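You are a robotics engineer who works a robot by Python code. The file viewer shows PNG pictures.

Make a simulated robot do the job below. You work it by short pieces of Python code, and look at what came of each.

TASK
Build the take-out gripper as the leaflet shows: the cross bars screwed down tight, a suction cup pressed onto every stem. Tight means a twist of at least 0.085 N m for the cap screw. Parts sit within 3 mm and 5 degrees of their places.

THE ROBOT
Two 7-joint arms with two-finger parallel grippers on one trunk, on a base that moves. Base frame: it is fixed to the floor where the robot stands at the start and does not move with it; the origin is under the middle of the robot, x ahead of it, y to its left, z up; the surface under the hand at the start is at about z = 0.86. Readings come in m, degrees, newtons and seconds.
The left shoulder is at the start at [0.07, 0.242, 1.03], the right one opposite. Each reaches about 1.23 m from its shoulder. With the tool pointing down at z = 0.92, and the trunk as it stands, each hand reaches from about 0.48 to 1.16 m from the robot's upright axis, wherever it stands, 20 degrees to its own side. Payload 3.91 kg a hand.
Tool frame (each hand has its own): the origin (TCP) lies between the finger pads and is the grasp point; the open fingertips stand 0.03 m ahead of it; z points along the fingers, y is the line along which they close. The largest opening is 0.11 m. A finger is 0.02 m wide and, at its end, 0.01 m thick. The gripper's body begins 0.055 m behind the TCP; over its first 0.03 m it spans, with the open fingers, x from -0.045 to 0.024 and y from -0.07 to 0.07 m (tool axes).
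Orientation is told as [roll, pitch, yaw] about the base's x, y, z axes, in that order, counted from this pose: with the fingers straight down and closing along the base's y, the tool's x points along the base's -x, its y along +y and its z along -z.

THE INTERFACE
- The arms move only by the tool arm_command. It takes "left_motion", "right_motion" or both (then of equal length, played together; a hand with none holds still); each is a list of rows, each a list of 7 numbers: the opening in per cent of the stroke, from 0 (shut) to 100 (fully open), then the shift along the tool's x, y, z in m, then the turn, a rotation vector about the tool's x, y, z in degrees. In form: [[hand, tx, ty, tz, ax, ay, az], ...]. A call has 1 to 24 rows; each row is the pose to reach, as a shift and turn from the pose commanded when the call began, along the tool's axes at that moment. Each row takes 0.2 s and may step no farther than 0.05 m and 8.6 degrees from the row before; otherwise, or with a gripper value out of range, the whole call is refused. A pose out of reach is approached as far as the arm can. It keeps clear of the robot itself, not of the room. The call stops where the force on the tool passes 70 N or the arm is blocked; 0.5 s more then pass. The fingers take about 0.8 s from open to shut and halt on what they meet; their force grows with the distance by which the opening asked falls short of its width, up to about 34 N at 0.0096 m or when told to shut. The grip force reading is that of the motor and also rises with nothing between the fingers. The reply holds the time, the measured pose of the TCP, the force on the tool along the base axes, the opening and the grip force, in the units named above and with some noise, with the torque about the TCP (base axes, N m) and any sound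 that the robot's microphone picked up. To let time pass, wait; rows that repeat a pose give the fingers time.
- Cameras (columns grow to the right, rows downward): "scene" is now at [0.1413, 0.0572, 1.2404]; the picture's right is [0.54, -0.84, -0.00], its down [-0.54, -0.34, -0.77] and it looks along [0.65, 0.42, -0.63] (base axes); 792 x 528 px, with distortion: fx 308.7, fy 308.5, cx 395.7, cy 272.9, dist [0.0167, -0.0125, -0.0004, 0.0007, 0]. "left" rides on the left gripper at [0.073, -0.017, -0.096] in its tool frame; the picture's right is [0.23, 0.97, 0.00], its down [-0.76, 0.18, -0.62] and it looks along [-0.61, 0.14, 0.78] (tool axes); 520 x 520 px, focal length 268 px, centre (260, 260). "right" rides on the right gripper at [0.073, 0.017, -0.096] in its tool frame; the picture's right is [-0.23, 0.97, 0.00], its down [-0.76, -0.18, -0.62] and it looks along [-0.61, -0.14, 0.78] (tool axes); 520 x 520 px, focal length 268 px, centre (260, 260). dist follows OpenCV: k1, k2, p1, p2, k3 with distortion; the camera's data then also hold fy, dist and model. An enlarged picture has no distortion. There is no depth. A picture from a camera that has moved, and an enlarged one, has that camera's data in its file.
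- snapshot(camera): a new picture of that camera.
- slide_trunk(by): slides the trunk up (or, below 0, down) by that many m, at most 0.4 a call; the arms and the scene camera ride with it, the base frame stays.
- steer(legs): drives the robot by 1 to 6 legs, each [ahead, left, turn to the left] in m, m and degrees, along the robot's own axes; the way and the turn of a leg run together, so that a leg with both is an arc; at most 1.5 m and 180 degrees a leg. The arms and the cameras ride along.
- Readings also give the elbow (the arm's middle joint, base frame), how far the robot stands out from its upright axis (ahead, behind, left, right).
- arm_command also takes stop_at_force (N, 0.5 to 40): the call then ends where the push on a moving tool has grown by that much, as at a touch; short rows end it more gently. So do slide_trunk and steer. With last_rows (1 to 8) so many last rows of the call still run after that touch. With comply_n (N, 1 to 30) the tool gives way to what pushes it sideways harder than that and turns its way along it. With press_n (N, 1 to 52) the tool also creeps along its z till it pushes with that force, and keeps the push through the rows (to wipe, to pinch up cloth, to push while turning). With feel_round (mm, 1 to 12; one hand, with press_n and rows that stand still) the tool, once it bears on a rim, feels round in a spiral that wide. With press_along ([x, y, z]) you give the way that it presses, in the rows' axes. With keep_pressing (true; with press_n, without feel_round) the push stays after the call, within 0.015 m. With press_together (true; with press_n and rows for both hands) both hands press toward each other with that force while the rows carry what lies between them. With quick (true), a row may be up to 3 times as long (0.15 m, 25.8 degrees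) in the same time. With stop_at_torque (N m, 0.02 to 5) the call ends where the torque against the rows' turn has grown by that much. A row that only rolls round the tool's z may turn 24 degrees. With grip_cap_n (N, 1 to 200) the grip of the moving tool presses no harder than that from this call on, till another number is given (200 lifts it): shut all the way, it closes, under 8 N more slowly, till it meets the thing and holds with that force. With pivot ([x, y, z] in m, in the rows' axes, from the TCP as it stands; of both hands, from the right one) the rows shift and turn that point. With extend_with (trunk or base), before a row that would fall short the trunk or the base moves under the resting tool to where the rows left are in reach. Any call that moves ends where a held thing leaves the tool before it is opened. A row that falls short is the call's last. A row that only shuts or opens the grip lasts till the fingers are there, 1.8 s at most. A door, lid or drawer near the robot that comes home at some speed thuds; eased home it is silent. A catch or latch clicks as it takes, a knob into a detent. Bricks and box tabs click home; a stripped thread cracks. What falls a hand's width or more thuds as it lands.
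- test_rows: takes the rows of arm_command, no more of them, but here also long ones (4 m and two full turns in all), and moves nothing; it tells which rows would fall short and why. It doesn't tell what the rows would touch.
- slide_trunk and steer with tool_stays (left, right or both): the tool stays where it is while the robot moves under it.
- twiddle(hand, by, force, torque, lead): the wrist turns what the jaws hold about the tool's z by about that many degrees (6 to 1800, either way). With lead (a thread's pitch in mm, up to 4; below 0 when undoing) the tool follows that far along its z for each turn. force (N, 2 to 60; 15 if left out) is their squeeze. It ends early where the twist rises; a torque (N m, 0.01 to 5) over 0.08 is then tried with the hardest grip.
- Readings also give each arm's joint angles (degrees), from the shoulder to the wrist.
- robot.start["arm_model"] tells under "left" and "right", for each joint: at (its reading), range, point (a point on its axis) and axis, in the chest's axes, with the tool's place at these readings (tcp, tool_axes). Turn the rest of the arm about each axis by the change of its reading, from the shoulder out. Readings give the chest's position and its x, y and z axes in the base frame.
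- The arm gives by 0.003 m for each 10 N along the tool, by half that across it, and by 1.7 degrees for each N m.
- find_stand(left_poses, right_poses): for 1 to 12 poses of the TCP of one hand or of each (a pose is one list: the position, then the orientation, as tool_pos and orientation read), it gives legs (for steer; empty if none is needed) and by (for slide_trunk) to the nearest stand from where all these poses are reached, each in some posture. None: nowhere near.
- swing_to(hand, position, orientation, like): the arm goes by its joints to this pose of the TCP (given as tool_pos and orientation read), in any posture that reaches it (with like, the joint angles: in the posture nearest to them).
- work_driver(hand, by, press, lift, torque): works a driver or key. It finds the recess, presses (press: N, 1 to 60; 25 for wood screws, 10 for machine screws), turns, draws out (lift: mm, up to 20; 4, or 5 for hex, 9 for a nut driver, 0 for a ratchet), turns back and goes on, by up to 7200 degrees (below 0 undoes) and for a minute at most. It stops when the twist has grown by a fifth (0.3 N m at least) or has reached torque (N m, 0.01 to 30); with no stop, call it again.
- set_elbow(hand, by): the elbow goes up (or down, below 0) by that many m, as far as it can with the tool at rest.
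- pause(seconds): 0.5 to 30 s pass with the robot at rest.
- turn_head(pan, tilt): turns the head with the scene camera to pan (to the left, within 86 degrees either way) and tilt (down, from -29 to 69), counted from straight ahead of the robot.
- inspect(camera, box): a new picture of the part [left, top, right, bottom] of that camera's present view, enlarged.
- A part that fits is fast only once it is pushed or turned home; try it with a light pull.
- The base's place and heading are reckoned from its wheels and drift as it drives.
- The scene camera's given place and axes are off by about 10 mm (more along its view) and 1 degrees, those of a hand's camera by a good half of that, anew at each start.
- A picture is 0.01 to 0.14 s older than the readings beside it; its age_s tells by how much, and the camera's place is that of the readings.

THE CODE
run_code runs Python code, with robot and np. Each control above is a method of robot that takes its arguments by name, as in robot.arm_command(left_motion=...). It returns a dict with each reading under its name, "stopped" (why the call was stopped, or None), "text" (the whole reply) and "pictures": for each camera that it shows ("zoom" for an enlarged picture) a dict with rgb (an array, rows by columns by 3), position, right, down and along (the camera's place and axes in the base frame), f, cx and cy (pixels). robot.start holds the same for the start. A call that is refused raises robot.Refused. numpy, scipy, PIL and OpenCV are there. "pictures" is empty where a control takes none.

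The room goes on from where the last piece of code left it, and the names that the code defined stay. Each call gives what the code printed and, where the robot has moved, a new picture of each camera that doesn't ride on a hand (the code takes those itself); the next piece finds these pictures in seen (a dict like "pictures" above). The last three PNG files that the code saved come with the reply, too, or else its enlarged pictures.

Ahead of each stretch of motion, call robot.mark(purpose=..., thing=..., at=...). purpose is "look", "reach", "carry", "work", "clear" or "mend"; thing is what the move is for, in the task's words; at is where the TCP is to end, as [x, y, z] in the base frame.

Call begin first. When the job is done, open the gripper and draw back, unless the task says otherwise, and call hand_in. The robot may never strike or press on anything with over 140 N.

Request:
begin()

```text
The code runs in /workdir/runs/start0.
time_s: 0.0
left_tool_pos: [0.4783, 0.5036, 1.2304]
left_orientation: [-0.1, 0.2, 0.0]
left_ft_force: [0.8, -0.8, -0.4]
left_wrist_torque: [0.0, 0.02, 0.02]
left_width: 0.11
left_gripper_force: 0.1
left_joint angles: [15.7, 119.7, 12.6, 115.7, 129.2, -101.0, 28.8]
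left_elbow: [0.0328, 0.7086, 1.305]
right_tool_pos: [0.6955, 0.101, 1.2385]
right_orientation: [-0.1, 0.1, 0.0]
right_ft_force: [-1.0, 0.3, 0.1]
right_wrist_torque: [0.0, -0.03, 0.02]
right_width: 0.11
right_gripper_force: 0.1
right_joint angles: [108.2, 13.8, -69.0, 86.3, -72.6, 115.2, -100.3]
right_elbow: [0.5734, -0.3373, 1.2118]
trunk travel left (down, up): [-0.475, 0.465]
robot x, y, heading: [-0.0022, -0.0007, 0.3]
stands out: [0.749, 0.27, 0.812, 0.422]
chest position: [0.0069, 0.0029, 1.0296]
chest axes: [[1.0, 0.0, -0.0073], [0.0, 1.0, -0.0039], [0.0073, 0.0039, 1.0]]
head pan, tilt: [32.5, 38.9]
at 0 s; pictures: scene
```

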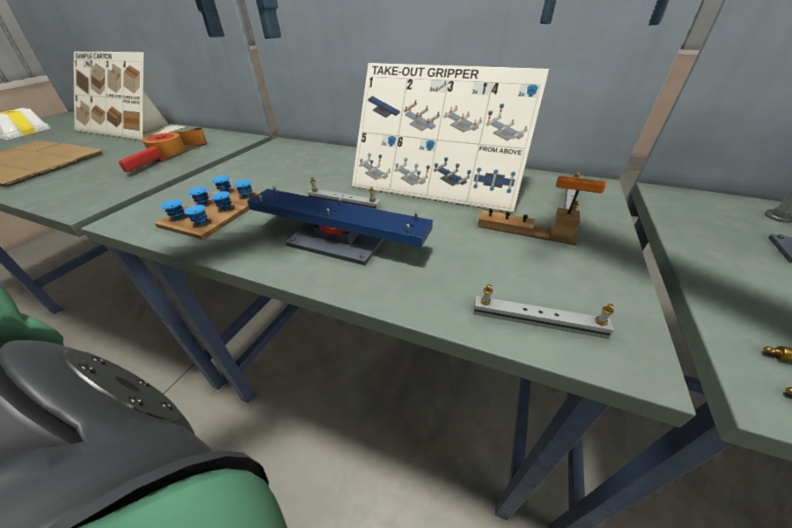

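```python
from PIL import Image
import cv2, json
print(robot.start.keys())
print({k:v for k,v in robot.start['pictures']['scene'].items() if k!='rgb'})
def save(p,name,scale=1):
    im=Image.fromarray(p['rgb'])
    if scale!=1: im=im.resize((int(im.width*scale),int(im.height*scale)),Image.LANCZOS)
    im.save(name)
r=robot.inspect(camera='scene',box=[345,55,555,215])
print(r['text']); z=r['pictures']['zoom']; print({k:v for k,v in z.items() if k!='rgb'}, z['rgb'].shape)
save(z,'leaf.png')
```

```text
dict_keys(['stopped', 'text', 'time_s', 'left_tool_pos', 'left_orientation', 'left_ft_force', 'left_wrist_torque', 'left_width', 'left_gripper_force', 'left_joint angles', 'left_elbow', 'right_tool_pos', 'right_orientation', 'right_ft_force', 'right_wrist_torque', 'right_width', 'right_gripper_force', 'right_joint angles', 'right_elbow', 'trunk travel left (down, up)', 'robot x, y, heading', 'stands out', 'chest position', 'chest axes', 'head pan, tilt', 'pictures', 'arm_model'])
{'position': array([0.1413, 0.0572, 1.2404]), 'right': array([ 5.368e-01, -8.437e-01, -6.000e-04]), 'down': array([-0.535 , -0.3397, -0.7736]), 'along': array([ 0.6525,  0.4155, -0.6337]), 'f': 308.7, 'cx': 395.7, 'cy': 272.9, 'fy': 308.5, 'dist': array([ 0.0167, -0.0125, -0.0004,  0.0007,  0.    ]), 'model': 'radial', 'age_s': 0.046}
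3.29 times; it has an f, cx and cy of its own
{'position': array([0.1413, 0.0572, 1.2404]), 'right': array([ 5.368e-01, -8.437e-01, -6.000e-04]), 'down': array([-0.535 , -0.3397, -0.7736]), 'along': array([ 0.6525,  0.4155, -0.6337]), 'f': 1015.9, 'cx': 218.5, 'cy': 713.3, 'age_s': 0.046} (524, 792, 3)
at 0 s; pictures: leaf.png
```

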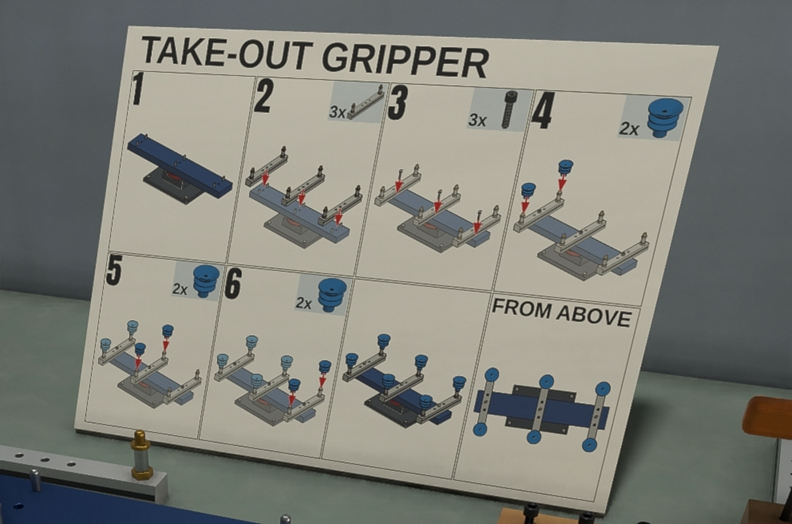

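```python
def zoom(box,name,cam='scene'):
    r=robot.inspect(camera=cam,box=box); z=r['pictures']['zoom']; save(z,name); print(name,r['text'],z['rgb'].shape); return z
z1=zoom([360,75,460,140],'a.png')
z2=zoom([440,75,540,145],'b.png')
z3=zoom([430,135,530,205],'c.png')
```

```text
a.png 7.95 times; it has an f, cx and cy of its own (524, 792, 3)
b.png 7.52 times; it has an f, cx and cy of its own (524, 792, 3)
c.png 7.50 times; it has an f, cx and cy of its own (524, 792, 3)
at 0 s; pictures: a.png, b.png, c.png
```

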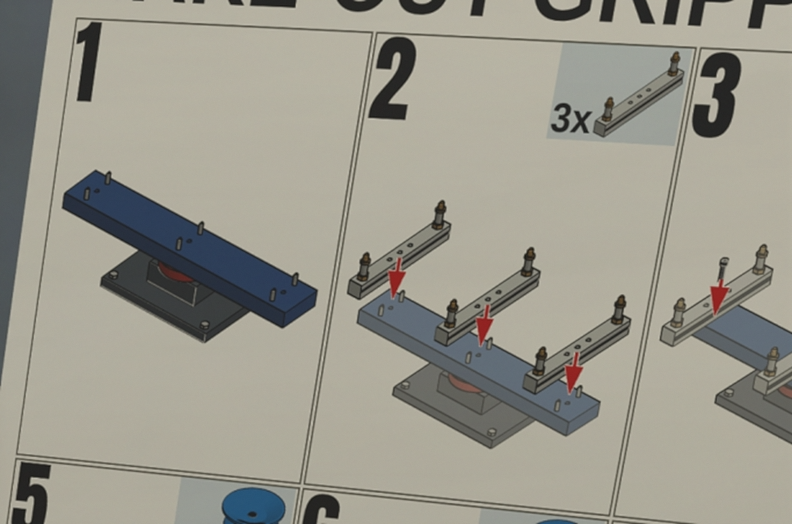

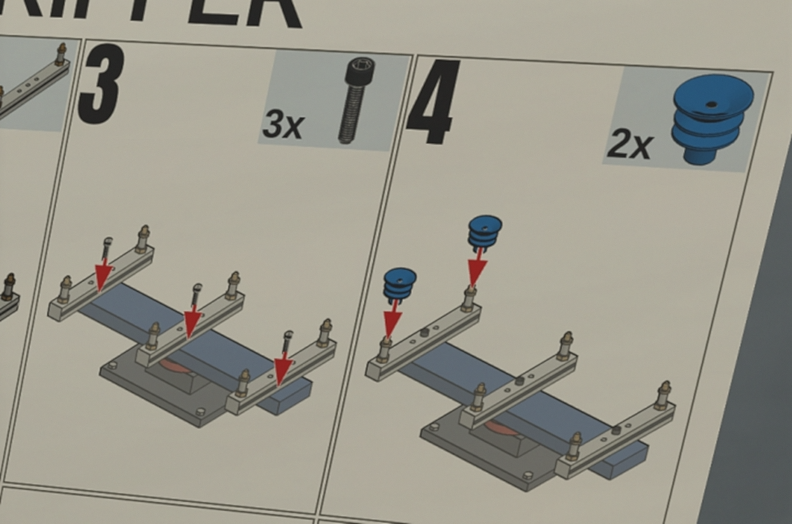

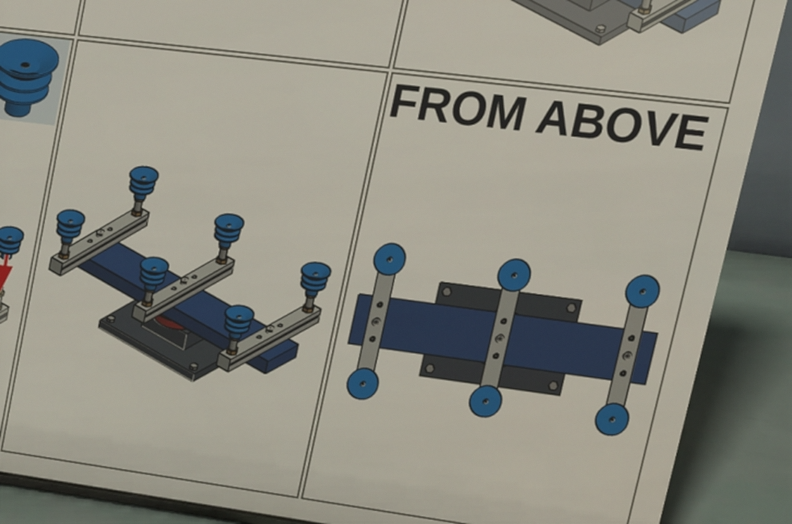

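```python
z4=zoom([240,160,440,275],'a.png')
z5=zoom([465,165,615,255],'b.png')
z6=zoom([145,165,275,250],'c.png')
```

```text
a.png 3.97 times; it has an f, cx and cy of its own (524, 792, 3)
b.png 5.32 times; it has an f, cx and cy of its own (524, 792, 3)
c.png 6.12 times; it has an f, cx and cy of its own (524, 792, 3)
at 0 s; pictures: a.png, b.png, c.png
```

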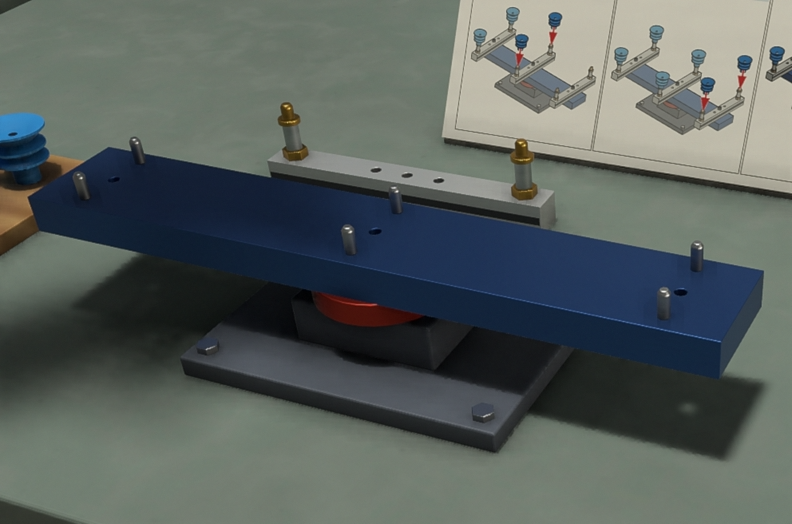

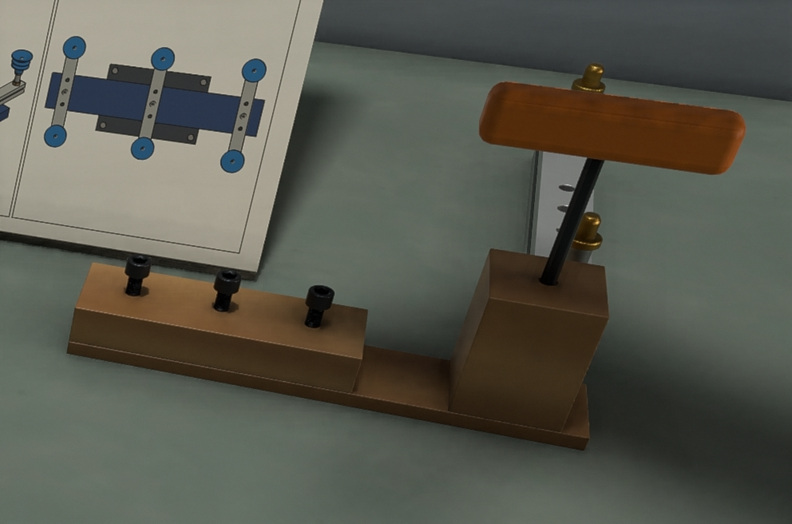

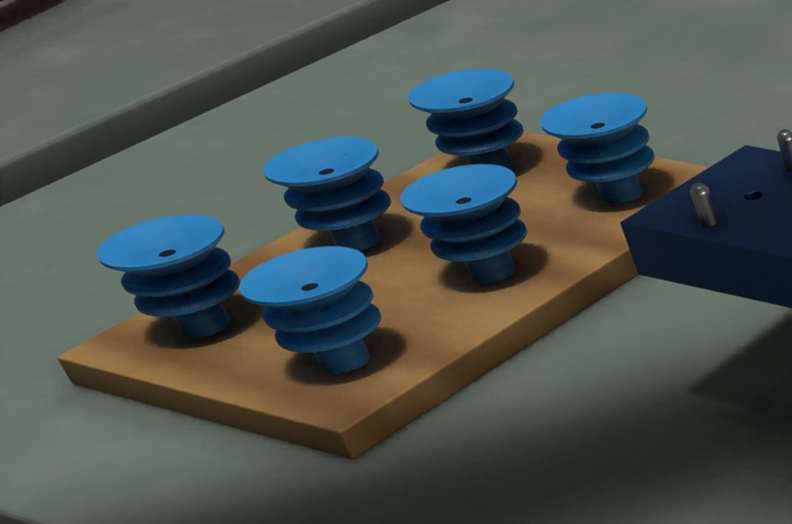

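```python
L0=robot.snapshot(camera='left')['pictures']['left']; R0=robot.snapshot(camera='right')['pictures']['right']
S0=robot.start['pictures']['scene']
save(L0,'a.png',2); save(R0,'b.png',2)
for p in (L0,R0): print({k:v for k,v in p.items() if k!='rgb'})
z7=zoom([465,270,625,350],'c.png')
print(robot.start['arm_model'])
```

```text
{'position': array([0.4048, 0.4867, 1.3255]), 'right': array([-0.2281,  0.9736, -0.001 ]), 'down': array([0.7612, 0.1791, 0.6233]), 'along': array([ 0.6071,  0.1415, -0.782 ]), 'f': 268.0, 'cx': 260.0, 'cy': 260.0, 'age_s': 0.041}
{'position': array([0.624 , 0.1177, 1.3333]), 'right': array([ 0.2264,  0.974 , -0.0014]), 'down': array([ 0.7626, -0.1763,  0.6224]), 'along': array([ 0.6059, -0.142 , -0.7827]), 'f': 268.0, 'cx': 260.0, 'cy': 260.0, 'age_s': 0.019}
c.png 5.00 times; it has an f, cx and cy of its own (524, 792, 3)
{'left': {'at': [15.69, 119.72, 12.61, 115.68, 129.15, -101.04, 28.84], 'range': [[-66.0, 170.0], [-23.0, 147.0], [-147.0, 147.0], [2.0, 144.0], [-164.0, 164.0], [-115.0, 115.0], [-172.0, 172.0]], 'point': [[0.0625, 0.1519, 0.0018], [0.0625, 0.2385, 0.0021], [0.0402, 0.3791, 0.0799], [0.0209, 0.7031, 0.2784], [0.1675, 0.6545, 0.3336], [0.4584, 0.4933, 0.4015], [0.4592, 0.4937, 0.3465]], 'axis': [[0.0, -1.0, -0.0039], [0.9607, -0.001, 0.2774], [0.1376, -0.8666, -0.4797], [0.4449, 0.4868, -0.7517], [-0.8572, 0.4747, -0.1999], [-0.4821, -0.876, -0.0127], [-0.0136, -0.007, 0.9999]], 'slides': [False, False, False, False, False, False, False], 'tcp': [0.461, 0.4946, 0.2115], 'tool_axes': [[-0.9999, -0.0001, -0.0136], [-0.0002, 1.0, 0.007], [0.0136, 0.007, -0.9999]]}, 'right': {'at': [108.22, 13.76, -68.98, 86.26, -72.55, 115.19, -100.26], 'range': [[-66.0, 170.0], [-23.0, 147.0], [-147.0, 147.0], [2.0, 144.0], [-164.0, 164.0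], [-115.0, 115.0], [-172.0, 172.0]], 'point': [[0.0625, -0.1599, 0.0006], [0.0625, -0.2465, 0.0002], [0.2118, -0.2853, 0.0505], [0.5638, -0.3421, 0.183], [0.6225, -0.2114, 0.2628], [0.6752, 0.0899, 0.41], [0.676, 0.0903, 0.355]], 'axis': [[0.0, -1.0, -0.0039], [0.3197, 0.0037, -0.9475], [0.9204, -0.239, 0.3096], [-0.3792, -0.3517, 0.8559], [0.1554, 0.8876, 0.4336], [-0.9839, 0.1783, -0.0124], [0.0138, 0.0066, -0.9999]], 'slides': [False, False, False, False, False, False, False], 'tcp': [0.6778, 0.0912, 0.22], 'tool_axes': [[-0.9999, 0.0001, -0.0138], [0.0, 1.0, 0.0066], [0.0138, 0.0066, -0.9999]]}}
at 0 s; pictures: a.png, b.png, c.png
```

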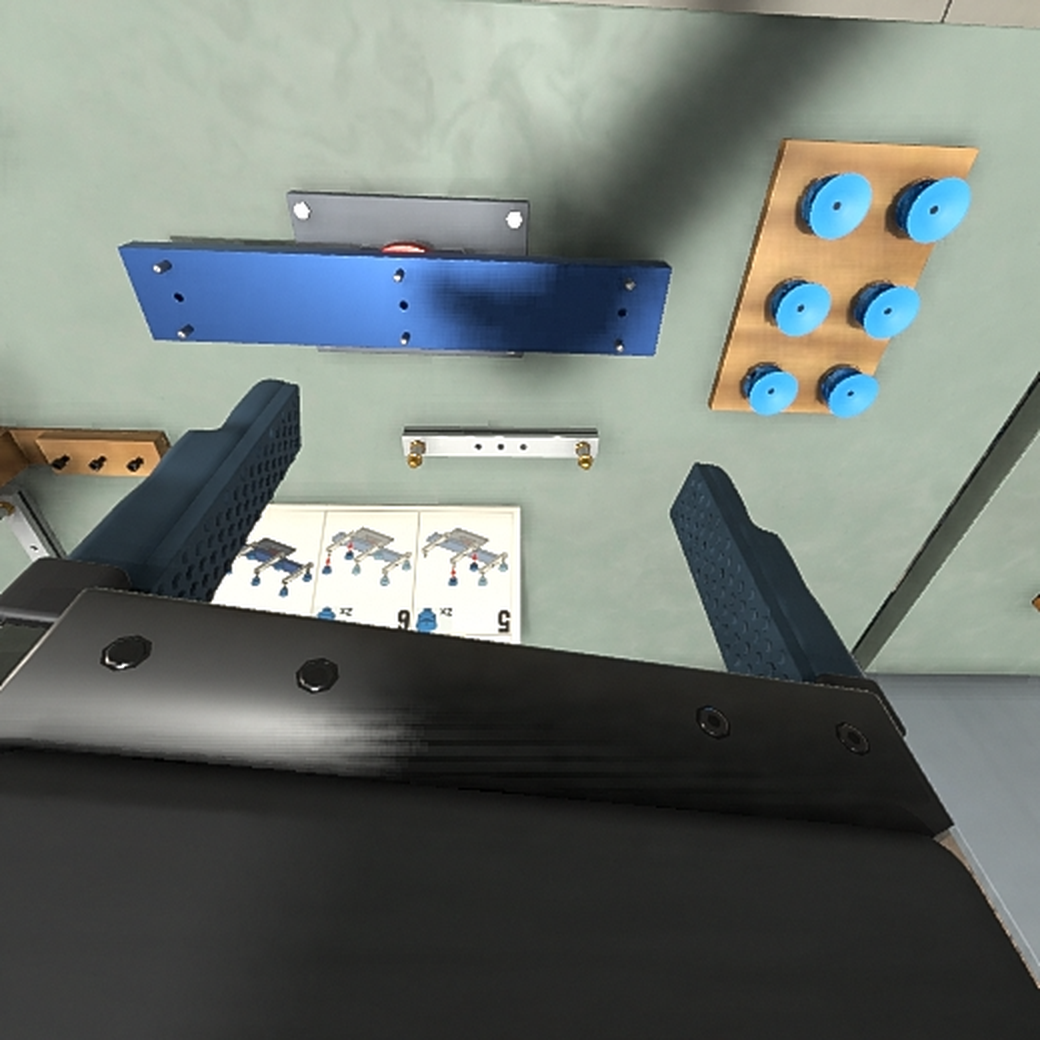

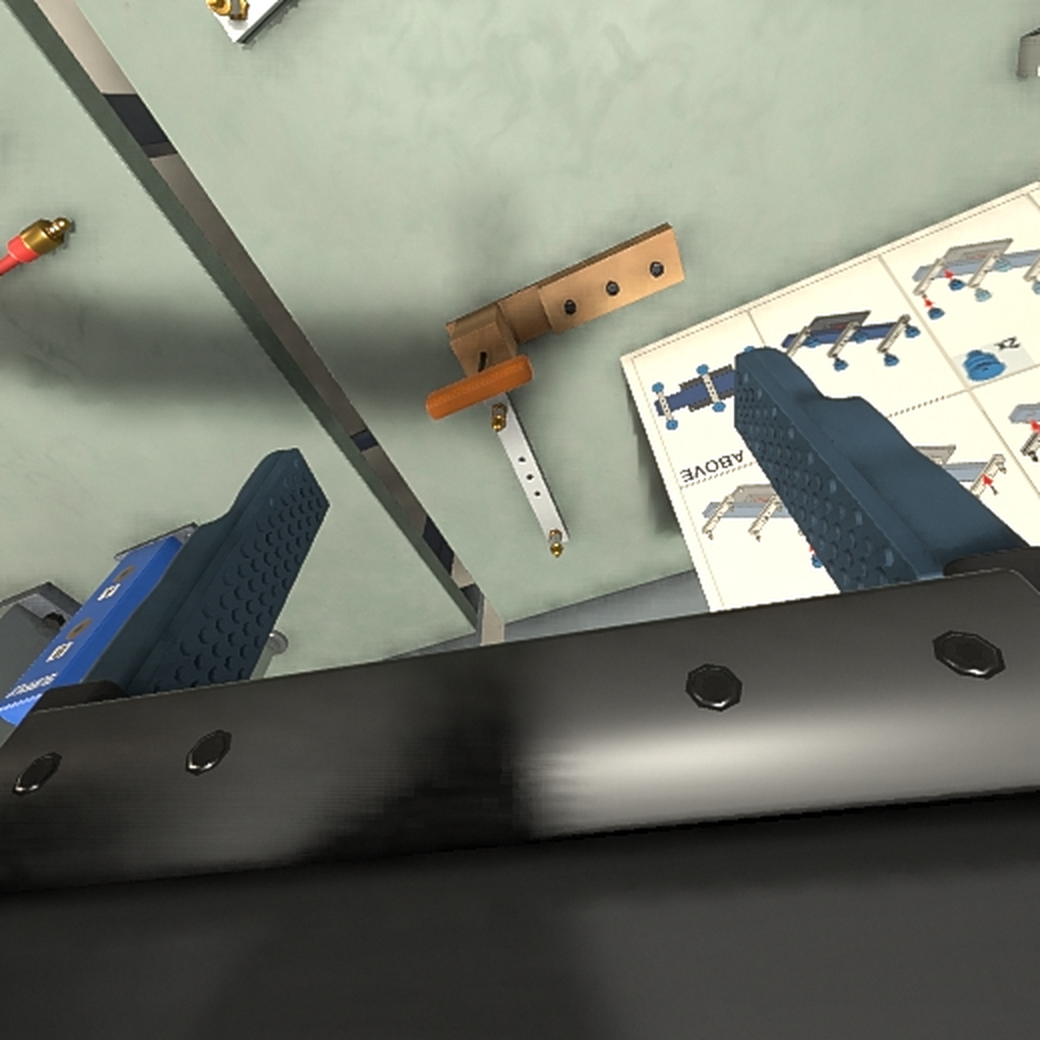

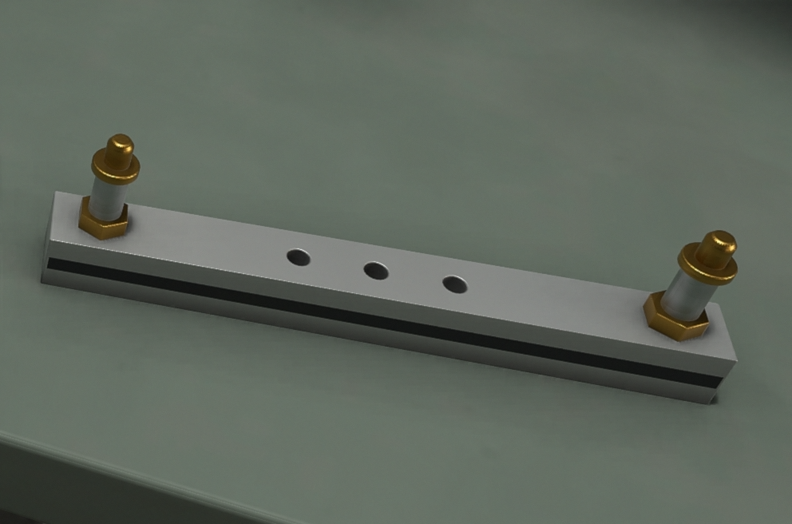

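```python
from scipy.spatial.transform import Rotation as Rot
np.set_printoptions(precision=4,suppress=True,linewidth=160)
def ray(p,u,v):
    x=(u-p['cx'])/p['f']; y=(v-p['cy'])/p.get('fy',p['f'])
    if 'dist' in p and p['dist'] is not None:
        xy=cv2.undistortPoints(np.array([[[x,y]]],float),np.eye(3),np.array(p['dist'],float)); x,y=xy[0,0]
    d=np.array(p['along'])+x*np.array(p['right'])+y*np.array(p['down'])
    return np.array(p['position']),d/np.linalg.norm(d)
def hit(p,u,v,z):
    o,d=ray(p,u,v); return o+d*(z-o[2])/d[2]
def tri(*obs):
    A=np.zeros((3,3)); b=np.zeros(3); rs=[]
    for p,u,v in obs:
        o,d=ray(p,u,v); M=np.eye(3)-np.outer(d,d); A+=M; b+=M@o; rs.append((o,M))
    X=np.linalg.solve(A,b)
    return X,[round(float(np.linalg.norm(M@(X-o))),4) for o,M in rs]
def proj(p,X):
    d=np.array(X)-p['position']; z=d@p['along']; x=d@p['right']/z; y=d@p['down']/z
    if 'dist' in p:
        k1,k2,p1,p2,k3=p['dist']; r2=x*x+y*y; s=1+k1*r2+k2*r2*r2
        x,y=x*s+2*p1*x*y+p2*(r2+2*x*x), y*s+p1*(r2+2*y*y)+2*p2*x*y
    return np.array([p['cx']+p['f']*x,p['cy']+p.get('fy',p['f'])*y])
zl1=zoom([50,85,200,235],'a.png','left')
zl2=zoom([190,105,340,255],'b.png','left')
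zl3=zoom([345,60,495,210],'c.png','left')
```

```text
a.png 3.47 times; it has an f, cx and cy of its own (520, 520, 3)
b.png 3.47 times; it has an f, cx and cy of its own (520, 520, 3)
c.png 3.47 times; it has an f, cx and cy of its own (520, 520, 3)
at 0 s; pictures: a.png, b.png, c.png
```

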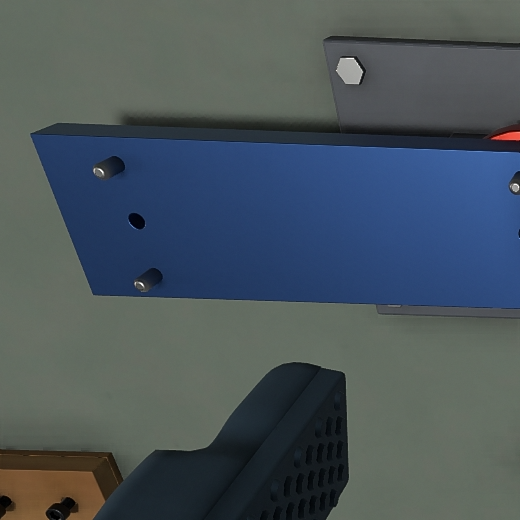

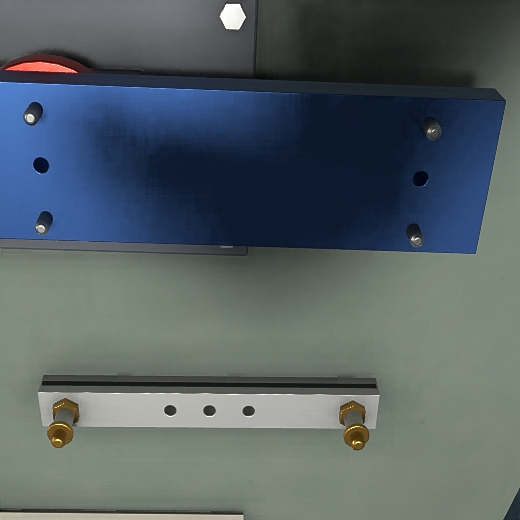

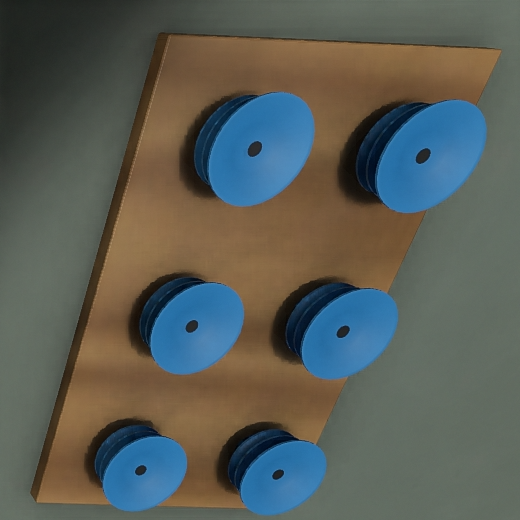

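```python
def T(name,*o):
    X,e=tri(*o); print(name,X,e); return X
hL=T('holeL',(z4,113.5,179.5),(zl2,420.5,178.5))
hM=T('holeM',(z4,375.5,231),(zl2,41,165))
hR=T('holeR',(z4,680.5,292),(zl1,136,220.5))
T('pinR near top',(z4,664,290),(zl1,100,172))
T('pinR far top',(z4,698,243),(zl1,141,285))
T('pinM near top',(z4,348,228),(zl2,31,118))
T('pinM far top',(z4,394,188),(zl2,42,227))
T('pinL near top',(z4,79,174),(zl2,434,132))
T('pinL far top',(z4,134,138),(zl2,417,240))
T('B h1',(z4,375.5,170),(zl2,248.5,411))
T('B h2',(z4,407,175),(zl2,209,410.5))
T('B h3',(z4,438.5,180),(zl2,170,410))
T('B stem1',(z4,286,105),(zl2,357.5,444))
T('B stem2',(z4,521,142),(zl2,58,442))
T('beam c RN',(z4,722,343),(zl1,31,134))
T('beam c RF',(z4,763,270),(zl1,93,295))
T('beam c LN',(z4,29,198),(zl2,505,100))
T('beam c LF',(z4,109,148),(zl2,476,253))
T('base c RN top',(z4,496,436),(zl1,324,40))
for a,b in [((167,253),(423,156)),((309,287),(255,149)),((326,171),(343,332)),((463,200),(191,326)),((465,100),(278,475)),((597,126),(140,470))]:
    T('cup',(z6,*a),(zl3,*b))
zr1=zoom([205,100,355,250],'a.png','right')
zr2=zoom([215,175,325,285],'b.png','right')
```

```text
holeL [0.4955 0.58   0.9656] [0.0046, 0.0046]
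holeM [0.5272 0.4377 0.9621] [0.0016, 0.0016]
holeR [0.5598 0.2903 0.9575] [0.0009, 0.0009]
pinR near top [0.5397 0.2871 0.9697] [0.0006, 0.0006]
pinR far top [0.5801 0.2944 0.9707] [0.002, 0.002]
pinM near top [0.5074 0.4346 0.9736] [0.0021, 0.0021]
pinM far top [0.5464 0.4416 0.9751] [0.0008, 0.0008]
pinL near top [0.4758 0.5763 0.9773] [0.005, 0.005]
pinL far top [0.5142 0.5824 0.9801] [0.0038, 0.0038]
B h1 [0.639  0.544  0.9216] [0.0002, 0.0002]
B h2 [0.644  0.5245 0.9212] [0.0006, 0.0006]
B h3 [0.6489 0.5052 0.9207] [0.0011, 0.0011]
B stem1 [0.6241 0.5935 0.9562] [0.0004, 0.0004]
B stem2 [0.6618 0.4541 0.9506] [0.0023, 0.0023]
beam c RN [0.5373 0.2565 0.9546] [0.0006, 0.0006]
beam c RF [0.5952 0.268  0.9577] [0.002, 0.002]
beam c LN [0.462  0.6013 0.9636] [0.0056, 0.0056]
beam c LF [0.5181 0.6109 0.9664] [0.0041, 0.0041]
base c RN top [0.492  0.3444 0.8997] [0.0017, 0.0017]
cup [0.3942 0.7605 0.9372] [0.0086, 0.0086]
cup [0.4068 0.6986 0.937 ] [0.008, 0.008]
cup [0.4564 0.7683 0.9417] [0.0074, 0.0074]
cup [0.4688 0.7066 0.9417] [0.0067, 0.0067]
cup [0.5173 0.7761 0.9457] [0.006, 0.006]
cup [0.5299 0.7154 0.9451] [0.0051, 0.0051]
a.png 3.47 times; it has an f, cx and cy of its own (520, 520, 3)
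b.png 4.73 times; it has an f, cx and cy of its own (520, 520, 3)
at 0 s; pictures: a.png, b.png
```

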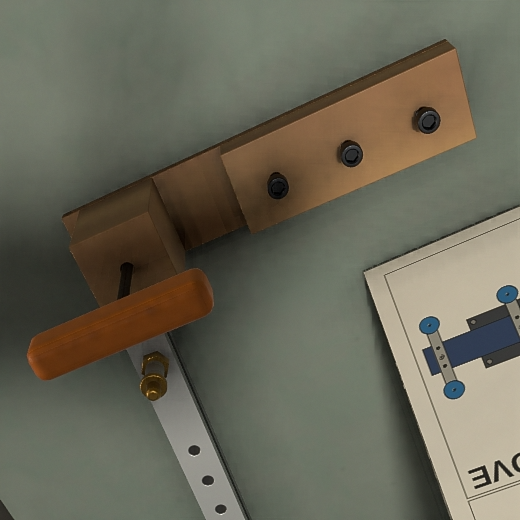

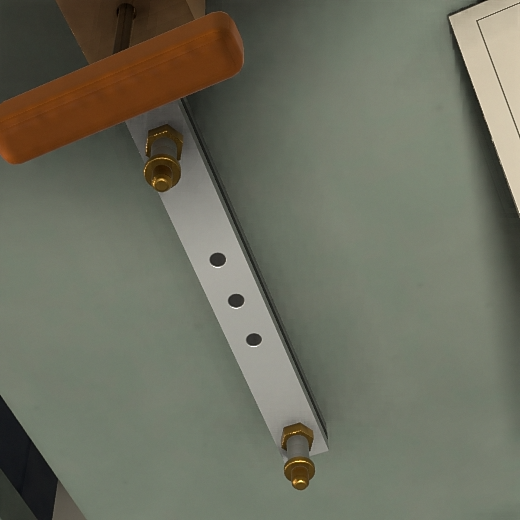

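```python
zl4=zoom([0,200,90,290],'a.png','left')
zs_f1=zoom([180,0,300,60],'b.png')
zs_f2=zoom([530,0,680,50],'c.png')
```

```text
a.png 5.78 times; it has an f, cx and cy of its own (520, 520, 3)
b.png 6.57 times; it has an f, cx and cy of its own (524, 792, 3)
c.png 5.21 times; it has an f, cx and cy of its own (524, 792, 3)
at 0 s; pictures: a.png, b.png, c.png
```

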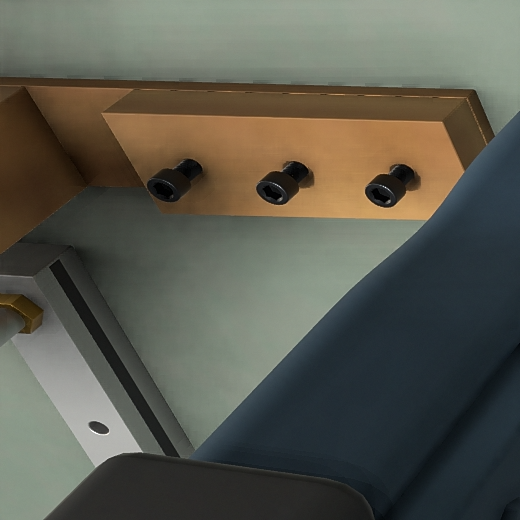

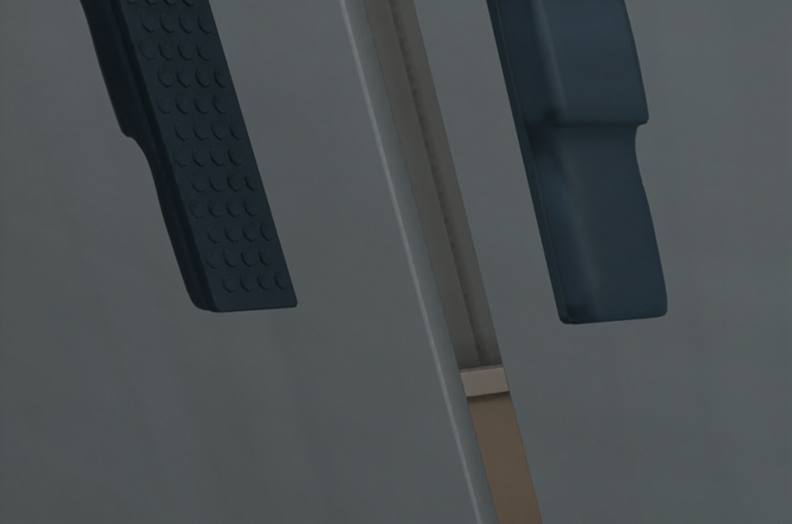

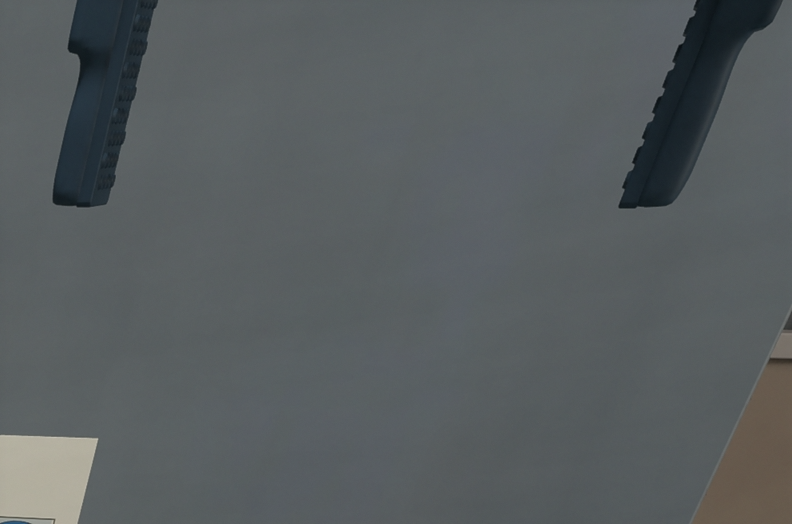

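```python
zr3=zoom([80,0,167,87],'a.png','right')
zr4=zoom([433,0,520,87],'b.png','right')
zr5=zoom([265,100,352,187],'c.png','right')
rs=[robot.snapshot(camera='left')['pictures']['left'] for i in range(8)]
print(np.array([p['position'] for p in rs])); print(np.array([p['along'] for p in rs]))
print(robot.snapshot(camera='left').keys())
```

```text
a.png 5.98 times; it has an f, cx and cy of its own (520, 520, 3)
b.png 5.98 times; it has an f, cx and cy of its own (520, 520, 3)
c.png 5.98 times; it has an f, cx and cy of its own (520, 520, 3)
[[0.4048 0.4867 1.3255]
 [0.4048 0.4867 1.3255]
 [0.4048 0.4867 1.3255]
 [0.4048 0.4867 1.3255]
 [0.4048 0.4867 1.3255]
 [0.4048 0.4867 1.3255]
 [0.4048 0.4867 1.3255]
 [0.4048 0.4867 1.3255]]
[[ 0.6071  0.1415 -0.782 ]
 [ 0.6071  0.1415 -0.782 ]
 [ 0.6071  0.1415 -0.782 ]
 [ 0.6071  0.1415 -0.782 ]
 [ 0.6071  0.1415 -0.782 ]
 [ 0.6071  0.1415 -0.782 ]
 [ 0.6071  0.1415 -0.782 ]
 [ 0.6071  0.1415 -0.782 ]]
dict_keys(['stopped', 'text', 'taken', 'pictures'])
at 0 s; pictures: a.png, b.png, c.png
```

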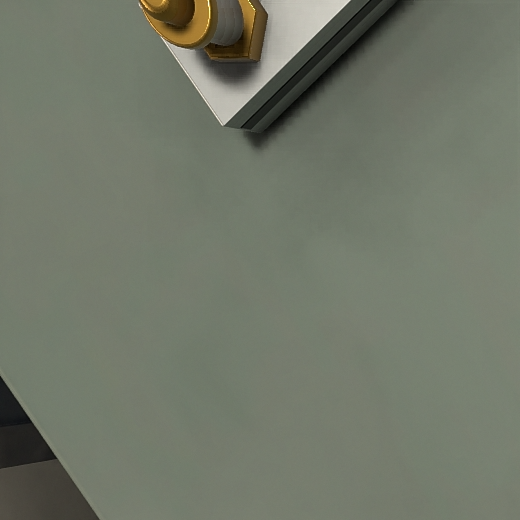

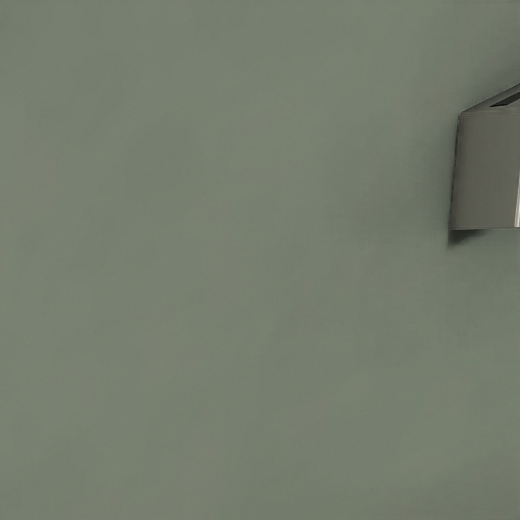

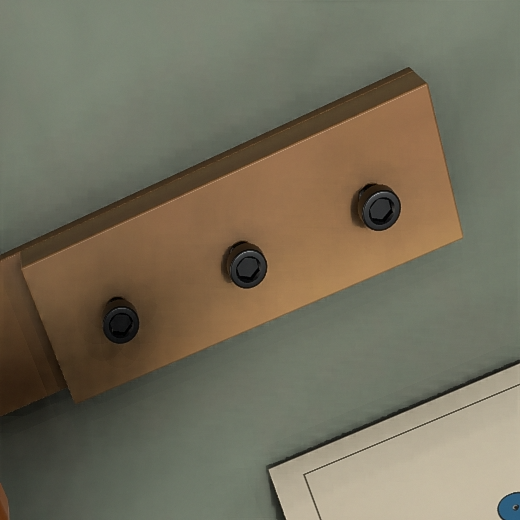

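```python
fl1=zoom([105,170,192,257],'a.png','left'); fl2=zoom([305,205,392,292],'b.png','left')
fr1=zoom([110,200,197,287],'a.png','right'); fr2=zoom([335,155,422,242],'b.png','right')
def cat(ps,name):
    Image.fromarray(np.hstack([p['rgb'] for p in ps])).save(name)
def bright(p,g=0.6):
    q=dict(p); q['rgb']=(255*(p['rgb']/255.)**g).astype(np.uint8); return q
cat([bright(fl1),bright(fl2)],'a.png'); cat([bright(fr1),bright(fr2)],'b.png')
print(robot.start['left_tool_pos'],robot.start['left_orientation'])
```

```text
a.png 5.98 times; it has an f, cx and cy of its own (520, 520, 3)
b.png 5.98 times; it has an f, cx and cy of its own (520, 520, 3)
a.png 5.98 times; it has an f, cx and cy of its own (520, 520, 3)
b.png 5.98 times; it has an f, cx and cy of its own (520, 520, 3)
[0.4783, 0.5036, 1.2304] [-0.1, 0.2, 0.0]
at 0 s; pictures: a.png, b.png
```

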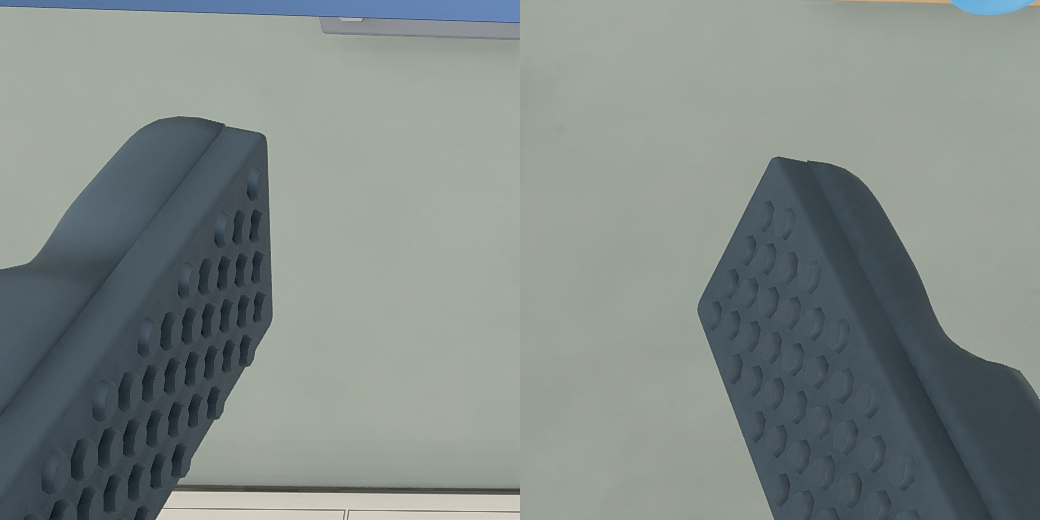

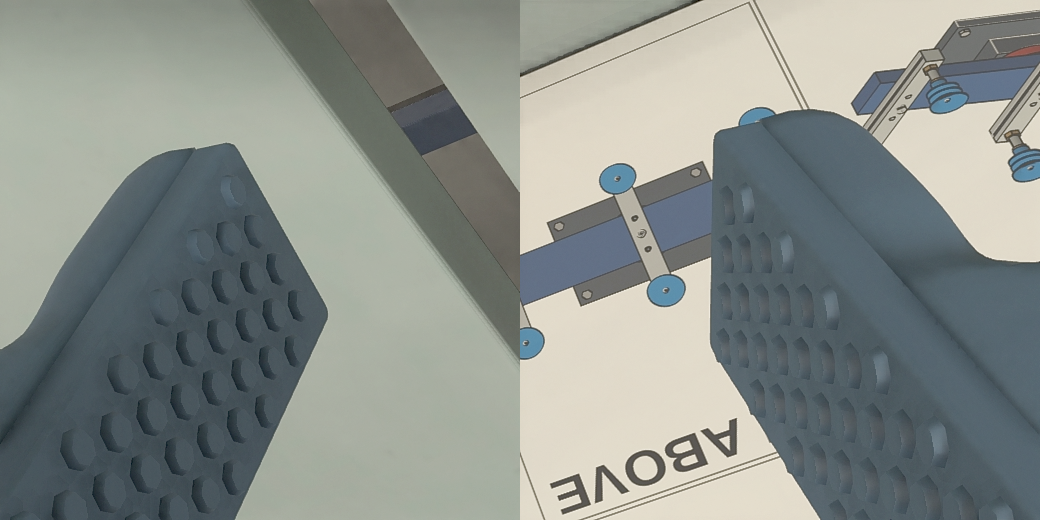

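```python
from scipy.optimize import least_squares
R0m=np.diag([-1.,1,-1])
def Rof(o): return Rot.from_euler('xyz',o,degrees=True).as_matrix()@R0m
def oof(R): return Rot.from_matrix(R@R0m).as_euler('xyz',degrees=True)
def camR(p):
    M=np.array([p['right'],p['down'],p['along']]).T
    U,_,Vt=np.linalg.svd(M); return U@Vt
st=robot.start
TP={h:(np.array(st[h+'_tool_pos']),Rof(st[h+'_orientation'])) for h in('left','right')}
for h,p in (('left',L0),('right',R0)):
    t,R=TP[h]; print(h,R.T@(p['position']-t),(R.T@camR(p)).T)
OBS=[]  # (cam, viewkey, pic, name, u, v, sigma_px)
def ob(cam,view,p,d,s=1.5):
    q={k:v for k,v in p.items() if k!='rgb'}
    for n,(u,v) in d.items(): OBS.append((cam,view,q,n,u,v,s))
ob('scene','s0',z4,dict(hL=(113.5,179.5),hM=(375.5,231),hR=(680.5,292),Bh1=(375.5,170),Bh2=(407,175),Bh3=(438.5,180),cRN=(722,343),cRF=(763,270),cLN=(29,198),cLF=(109,148),baseRN=(496,436),bolt1=(483,410),bolt2=(207,346)))
ob('scene','s0',z4,dict(pRN=(664,290),pRF=(698,243),pMN=(348,228),pMF=(394,188),pLN=(79,174),pLF=(134,138),Bs1=(286,105),Bs2=(521,142)),2.5)
ob('left','l0',zl1,dict(hR=(136,220.5),cRN=(31,134),cRF=(93,295),baseRN=(324,40),bolt1=(349,70.5)),1)
ob('left','l0',zl1,dict(pRN=(100,172),pRF=(141,285)),2)
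ob('left','l0',zl2,dict(hL=(420.5,178.5),hM=(41,165),Bh1=(248.5,411),Bh2=(209,410.5),Bh3=(170,410),cLN=(505,100),cLF=(476,253),bolt2=(232.5,16.5)),1)
ob('left','l0',zl2,dict(pMN=(31,118),pMF=(42,227),pLN=(434,132),pLF=(417,240),Bs1=(357.5,444),Bs2=(58,442)),2)
for i,(a,b) in enumerate([((167,253),(423,156)),((309,287),(255,149)),((326,171),(343,332)),((463,200),(191,326)),((465,100),(278,475)),((597,126),(140,470))]):
    ob('scene','s0',z6,{'cup%d'%i:a}); ob('left','l0',zl3,{'cup%d'%i:b},1)
ob('scene','s0',z6,dict(trayNR=(342,434),trayNL=(57,358))); ob('left','l0',zl3,dict(trayNR=(168,33),trayNL=(502,50)))
ob('scene','s0',z5,dict(s1=(138,260),s2=(227,274),s3=(320,291),kNL=(74,308),kFL=(91,264),kNR=(362,359),kFR=(367,310),leafI=(241,252),keyhole=(549,280)),2)
ob('left','l0',zl4,dict(s3=(163,188),s2=(272,191),s1=(382,192),kNR=(104,113),kNL=(443,122),kFR=(162,213),Ch1=(98,428)),2)
ob('right','r0',zr5,dict(s3=(121,324),s2=(246,268),s1=(381,210),kNR=(23,267),kNL=(427,84),kFL=(463,238),kFR=(75,403),leafI=(304,474)),1.5)
ob('right','r0',zr2,dict(Ch1=(217.5,259.5),keyhole=(126,12)),1.5)
ob('right','r0',zr3,dict(AcFR=(223,126)));ob('scene','s0',z7,dict(AcFR=(717,304)),2)
# tool-fixed points: name -> (hand, view)
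FOBS=[] # cam, view, pic, hand, (t,R), sx, sy, halfopen, u,v, sigma
def fob(cam,view,p,tp,sx,sy,ho,u,v,s): FOBS.append((cam,view,{k:v for k,v in p.items() if k!='rgb'},tp,sx,sy,ho,u,v,s))
fob('left','l0',fl1,TP['left'],1,-1,.055,267,133,3); fob('left','l0',fl1,TP['left'],-1,-1,.055,273,320,3)
fob('left','l0',fl2,TP['left'],1,1,.055,254,155,3); fob('left','l0',fl2,TP['left'],-1,1,.055,176,310,3)
fob('right','r0',fr1,TP['right'],1,-1,.055,233,142,3); fob('right','r0',fr1,TP['right'],-1,-1,.055,329,314,3)
fob('right','r0',fr2,TP['right'],1,1,.055,194,130,3); fob('right','r0',fr2,TP['right'],-1,1,.055,190,345,3)
fob('scene','s0',zs_f1,TP['left'],1,1,.055,215,312,3);fob('scene','s0',zs_f1,TP['left'],-1,1,.055,298,307,3)
fob('scene','s0',zs_f2,TP['right'],0,1,.055,101,206,4);fob('scene','s0',zs_f2,TP['right'],0,-1,.055,621,208,4)
CAMS=['scene','left','right']
CAL={c:np.zeros(6) for c in CAMS}
def corr(p,d):
    R=camR(p); q=dict(p); q['position']=np.array(p['position'])+R@d[:3]
    R2=R@Rot.from_rotvec(d[3:]).as_matrix(); q['right'],q['down'],q['along']=R2.T; return q
def C(cam,p): return corr(p,CAL[cam])
SAMEZ=[['hL','hM','hR','cRN','cRF','cLN','cLF'],['Bh1','Bh2','Bh3','Ch1','AcFR'],['cup%d'%i for i in range(6)],['s1','s2','s3'],['kNL','kFL','kNR','kFR'],['pRN','pRF','pMN','pMF','pLN','pLF']]
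DIST=[]; ZFIX=[]
PTS={}
def BA(verbose=True,vs=(0.0003,0.0007)):
    global PTS,FP,VD
    names=sorted({o[3] for o in OBS}); views=sorted({o[1] for o in OBS})
    X0=[]
    for n in names:
        oo=[(C(o[0],o[2]),o[4],o[5]) for o in OBS if o[3]==n]
        if n in PTS: X0.append(PTS[n])
        elif len({o[1] for o in OBS if o[3]==n})>1: X0.append(tri(*oo)[0])
        else: X0.append(hit(*oo[0],0.92))
    idx={n:i for i,n in enumerate(names)}; vi={v:i for i,v in enumerate(views)}
    x0=np.concatenate([np.concatenate([CAL[c] for c in CAMS]),[0.009,0.03,0.0],np.zeros(6*len(views)),np.ravel(X0)])
    nv=21+6*len(views)
    pre=[(CAMS.index(o[0]),vi[o[1]],camR(o[2]),np.array(o[2]['position']),o[2]['f'],np.array([o[2]['cx'],o[2]['cy']]),np.array([o[4],o[5]]),o[6],idx[o[3]]) for o in OBS]
    ci=np.array([a[0] for a in pre]); vv=np.array([a[1] for a in pre]); RR=np.array([a[2] for a in pre]); PP=np.array([a[3] for a in pre]); ff=np.array([a[4] for a in pre]); cc=np.array([a[5] for a in pre]); uv=np.array([a[6] for a in pre]); ss=np.array([a[7] for a in pre]); ii=np.array([a[8] for a in pre])
    def res(x):
        d=x[:18].reshape(3,6); fp=x[18:21]; vd=x[21:nv].reshape(-1,6); X=x[nv:].reshape(-1,3); r=[]
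        D=d[ci]+vd[vv]
        Y=np.einsum('nji,nj->ni',RR,X[ii]-PP)-D[:,:3]
        Y=Rot.from_rotvec(D[:,3:]).inv().apply(Y)
        r.append(((Y[:,:2]/Y[:,2:]*ff[:,None]+cc-uv)/ss[:,None]).ravel())
        for cam,view,p,(t,R),sx,sy,ho,u,v,s in FOBS:
            Xw=t+R@np.array([sx*fp[0],sy*(ho+fp[2]),fp[1]])
            r.append((proj(corr(p,d[CAMS.index(cam)]),Xw)-[u,v])/s)
        r.append(d[0]/np.array([.008,.008,.012,.012,.012,.012])); r.append((d[1:]/np.array([.005,.005,.007,.007,.007,.007])).ravel())
        r.append((fp-[0.009,0.03,0.0])/[0.002,0.001,0.0007])
        r.append((vd/np.array([vs[0]]*3+[vs[1]]*3)).ravel())
        for g in SAMEZ:
            g=[idx[n] for n in g if n in idx]
            if g: zz=X[g,2]; r.append((zz-zz.mean())/0.0004)
        for a,b,L,s in DIST: r.append([(np.linalg.norm(X[idx[a]]-X[idx[b]])-L)/s])
        for a,z,s in ZFIX: r.append([(X[idx[a],2]-z)/s])
        return np.concatenate(r)
    sol=least_squares(res,x0,x_scale=0.001,loss='soft_l1',f_scale=2.0)
    x=sol.x
    for i,c in enumerate(CAMS): CAL[c]=x[6*i:6*i+6]
    FP=x[18:21]; VD=dict(zip(views,x[21:nv].reshape(-1,6)))
    PTS={n:x[nv+3*i:nv+3*i+3] for n,i in idx.items()}
    cov=np.linalg.pinv(sol.jac.T@sol.jac); sd=np.sqrt(np.diag(cov))
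    r=res(x); print('cost',sol.cost,'n',len(r),'fp',FP)
    for i,c in enumerate(CAMS): print(c,CAL[c][:3]*1000,np.degrees(CAL[c][3:]),'+-',sd[6*i:6*i+3]*1000,np.degrees(sd[6*i+3:6*i+6]))
    ro=r[:2*len(OBS)].reshape(-1,2)
    for o,e in zip(OBS,ro):
        if np.abs(e).max()>2.5: print('  outlier',o[0],o[1],o[3],e*o[6])
    print('finger res',r[2*len(OBS):2*len(OBS)+2*len(FOBS)].round(1))
    if verbose:
        for n,i in idx.items():
            if verbose is True or any(n.startswith(v) for v in verbose): print(n,PTS[n],(sd[nv+3*i:nv+3*i+3]*1000).round(1))
BA()
```

```text
left [ 0.0738 -0.0171 -0.0948] [[ 0.2282  0.9736  0.0001]
 [-0.759   0.1779 -0.6263]
 [-0.6098  0.1428  0.7796]]
right [ 0.0717  0.0165 -0.0947] [[-0.2264  0.974  -0.0007]
 [-0.7615 -0.1774 -0.6234]
 [-0.6073 -0.1406  0.7819]]
cost 17.350161149300753 n 266 fp [0.0097 0.0299 0.0005]
scene [13.3439 11.6919  6.358 ] [-1.1124 -0.6418  0.5155] +- [1.5815 1.6099 1.2254] [0.1644 0.1183 0.0973]
left [ 4.0829 -0.4195 -8.6538] [-0.0292  0.3198  0.6779] +- [0.3768 0.7844 1.1347] [0.179  0.1173 0.1036]
right [1.8507 1.7411 4.9859] [ 0.1709  0.0303 -0.0247] +- [0.5271 0.8328 1.1239] [0.2383 0.1786 0.1019]
finger res [-0.1 -0.2 -0.1  0.1  0.2  0.4  0.2 -0.3 -0.  -0.3  0.3 -0.2 -0.1  0.1 -0.1  0.4  0.6  0.  -0.4 -0.2  0.2  0.  -0.1 -0.1]
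AcFR [ 0.5621 -0.0505  0.8812] [1.5 1.  1.6]
Bh1 [0.6589 0.5572 0.8813] [1.6 1.2 1.6]
Bh2 [0.6635 0.5356 0.8813] [1.6 1.1 1.6]
Bh3 [0.6679 0.5142 0.8813] [1.6 1.  1.6]
Bs1 [0.6464 0.6132 0.9156] [2.2 1.8 2.6]
Bs2 [0.6799 0.4578 0.915 ] [2.1 1.2 2.3]
Ch1 [0.9017 0.0568 0.8813] [2.4 1.2 1.6]
baseRN [0.4921 0.3397 0.8717] [1.1 0.8 1.7]
bolt1 [0.4999 0.3518 0.8777] [1.1 0.7 1.6]
bolt2 [0.4709 0.5066 0.8763] [1.1 0.9 1.7]
cLF [0.5292 0.63   0.9312] [1.1 1.1 1.4]
cLN [0.4672 0.6177 0.9313] [1.  1.  1.4]
cRF [0.5997 0.2586 0.9314] [1.2 0.7 1.4]
cRN [0.5376 0.2468 0.9312] [1.1 0.7 1.4]
cup0 [0.3956 0.792  0.9048] [1.1 1.8 1.6]
cup1 [0.4085 0.7238 0.9048] [1.1 1.5 1.5]
cup2 [0.4641 0.805  0.9048] [1.2 1.9 1.6]
cup3 [0.4768 0.7361 0.9049] [1.2 1.6 1.6]
cup4 [0.5326 0.8179 0.9048] [1.4 2.1 1.6]
cup5 [0.5451 0.749  0.9047] [1.4 1.8 1.6]
hL [0.5038 0.595  0.9314] [1.  1.  1.4]
hM [0.5334 0.4384 0.9314] [1.  0.7 1.4]
hR [0.5629 0.2816 0.9315] [1.1 0.7 1.4]
kFL [0.7679 0.2188 0.8824] [1.7 0.9 1.7]
kFR [0.7878 0.1112 0.8825] [1.8 0.9 1.7]
kNL [0.7292 0.2114 0.8825] [1.5 0.8 1.6]
kNR [0.7491 0.1043 0.8825] [1.7 0.9 1.7]
keyhole [0.7782 0.0534 0.9177] [1.7 0.9 1.8]
leafI [0.8268 0.1725 0.8731] [2.1 1.  2.2]
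pLF [0.525  0.5987 0.9449] [1.2 1.2 1.5]
pLN [0.4821 0.5905 0.9449] [1.1 1.2 1.5]
pMF [0.5543 0.4426 0.9448] [1.2 0.9 1.4]
pMN [0.5119 0.4345 0.9448] [1.1 0.9 1.4]
pRF [0.5845 0.286  0.9449] [1.3 0.9 1.4]
pRN [0.5414 0.2779 0.9449] [1.2 0.9 1.4]
s1 [0.7518 0.1956 0.8975] [1.5 0.8 1.6]
s2 [0.7581 0.161  0.8976] [1.6 0.8 1.6]
s3 [0.7646 0.1271 0.8977] [1.6 0.8 1.6]
trayNL [0.3552 0.8195 0.8736] [1.2 2.1 1.8]
trayNR [0.3807 0.6823 0.8736] [1.1 1.5 1.7]
at 0 s; pictures: none, as the robot has not moved
```

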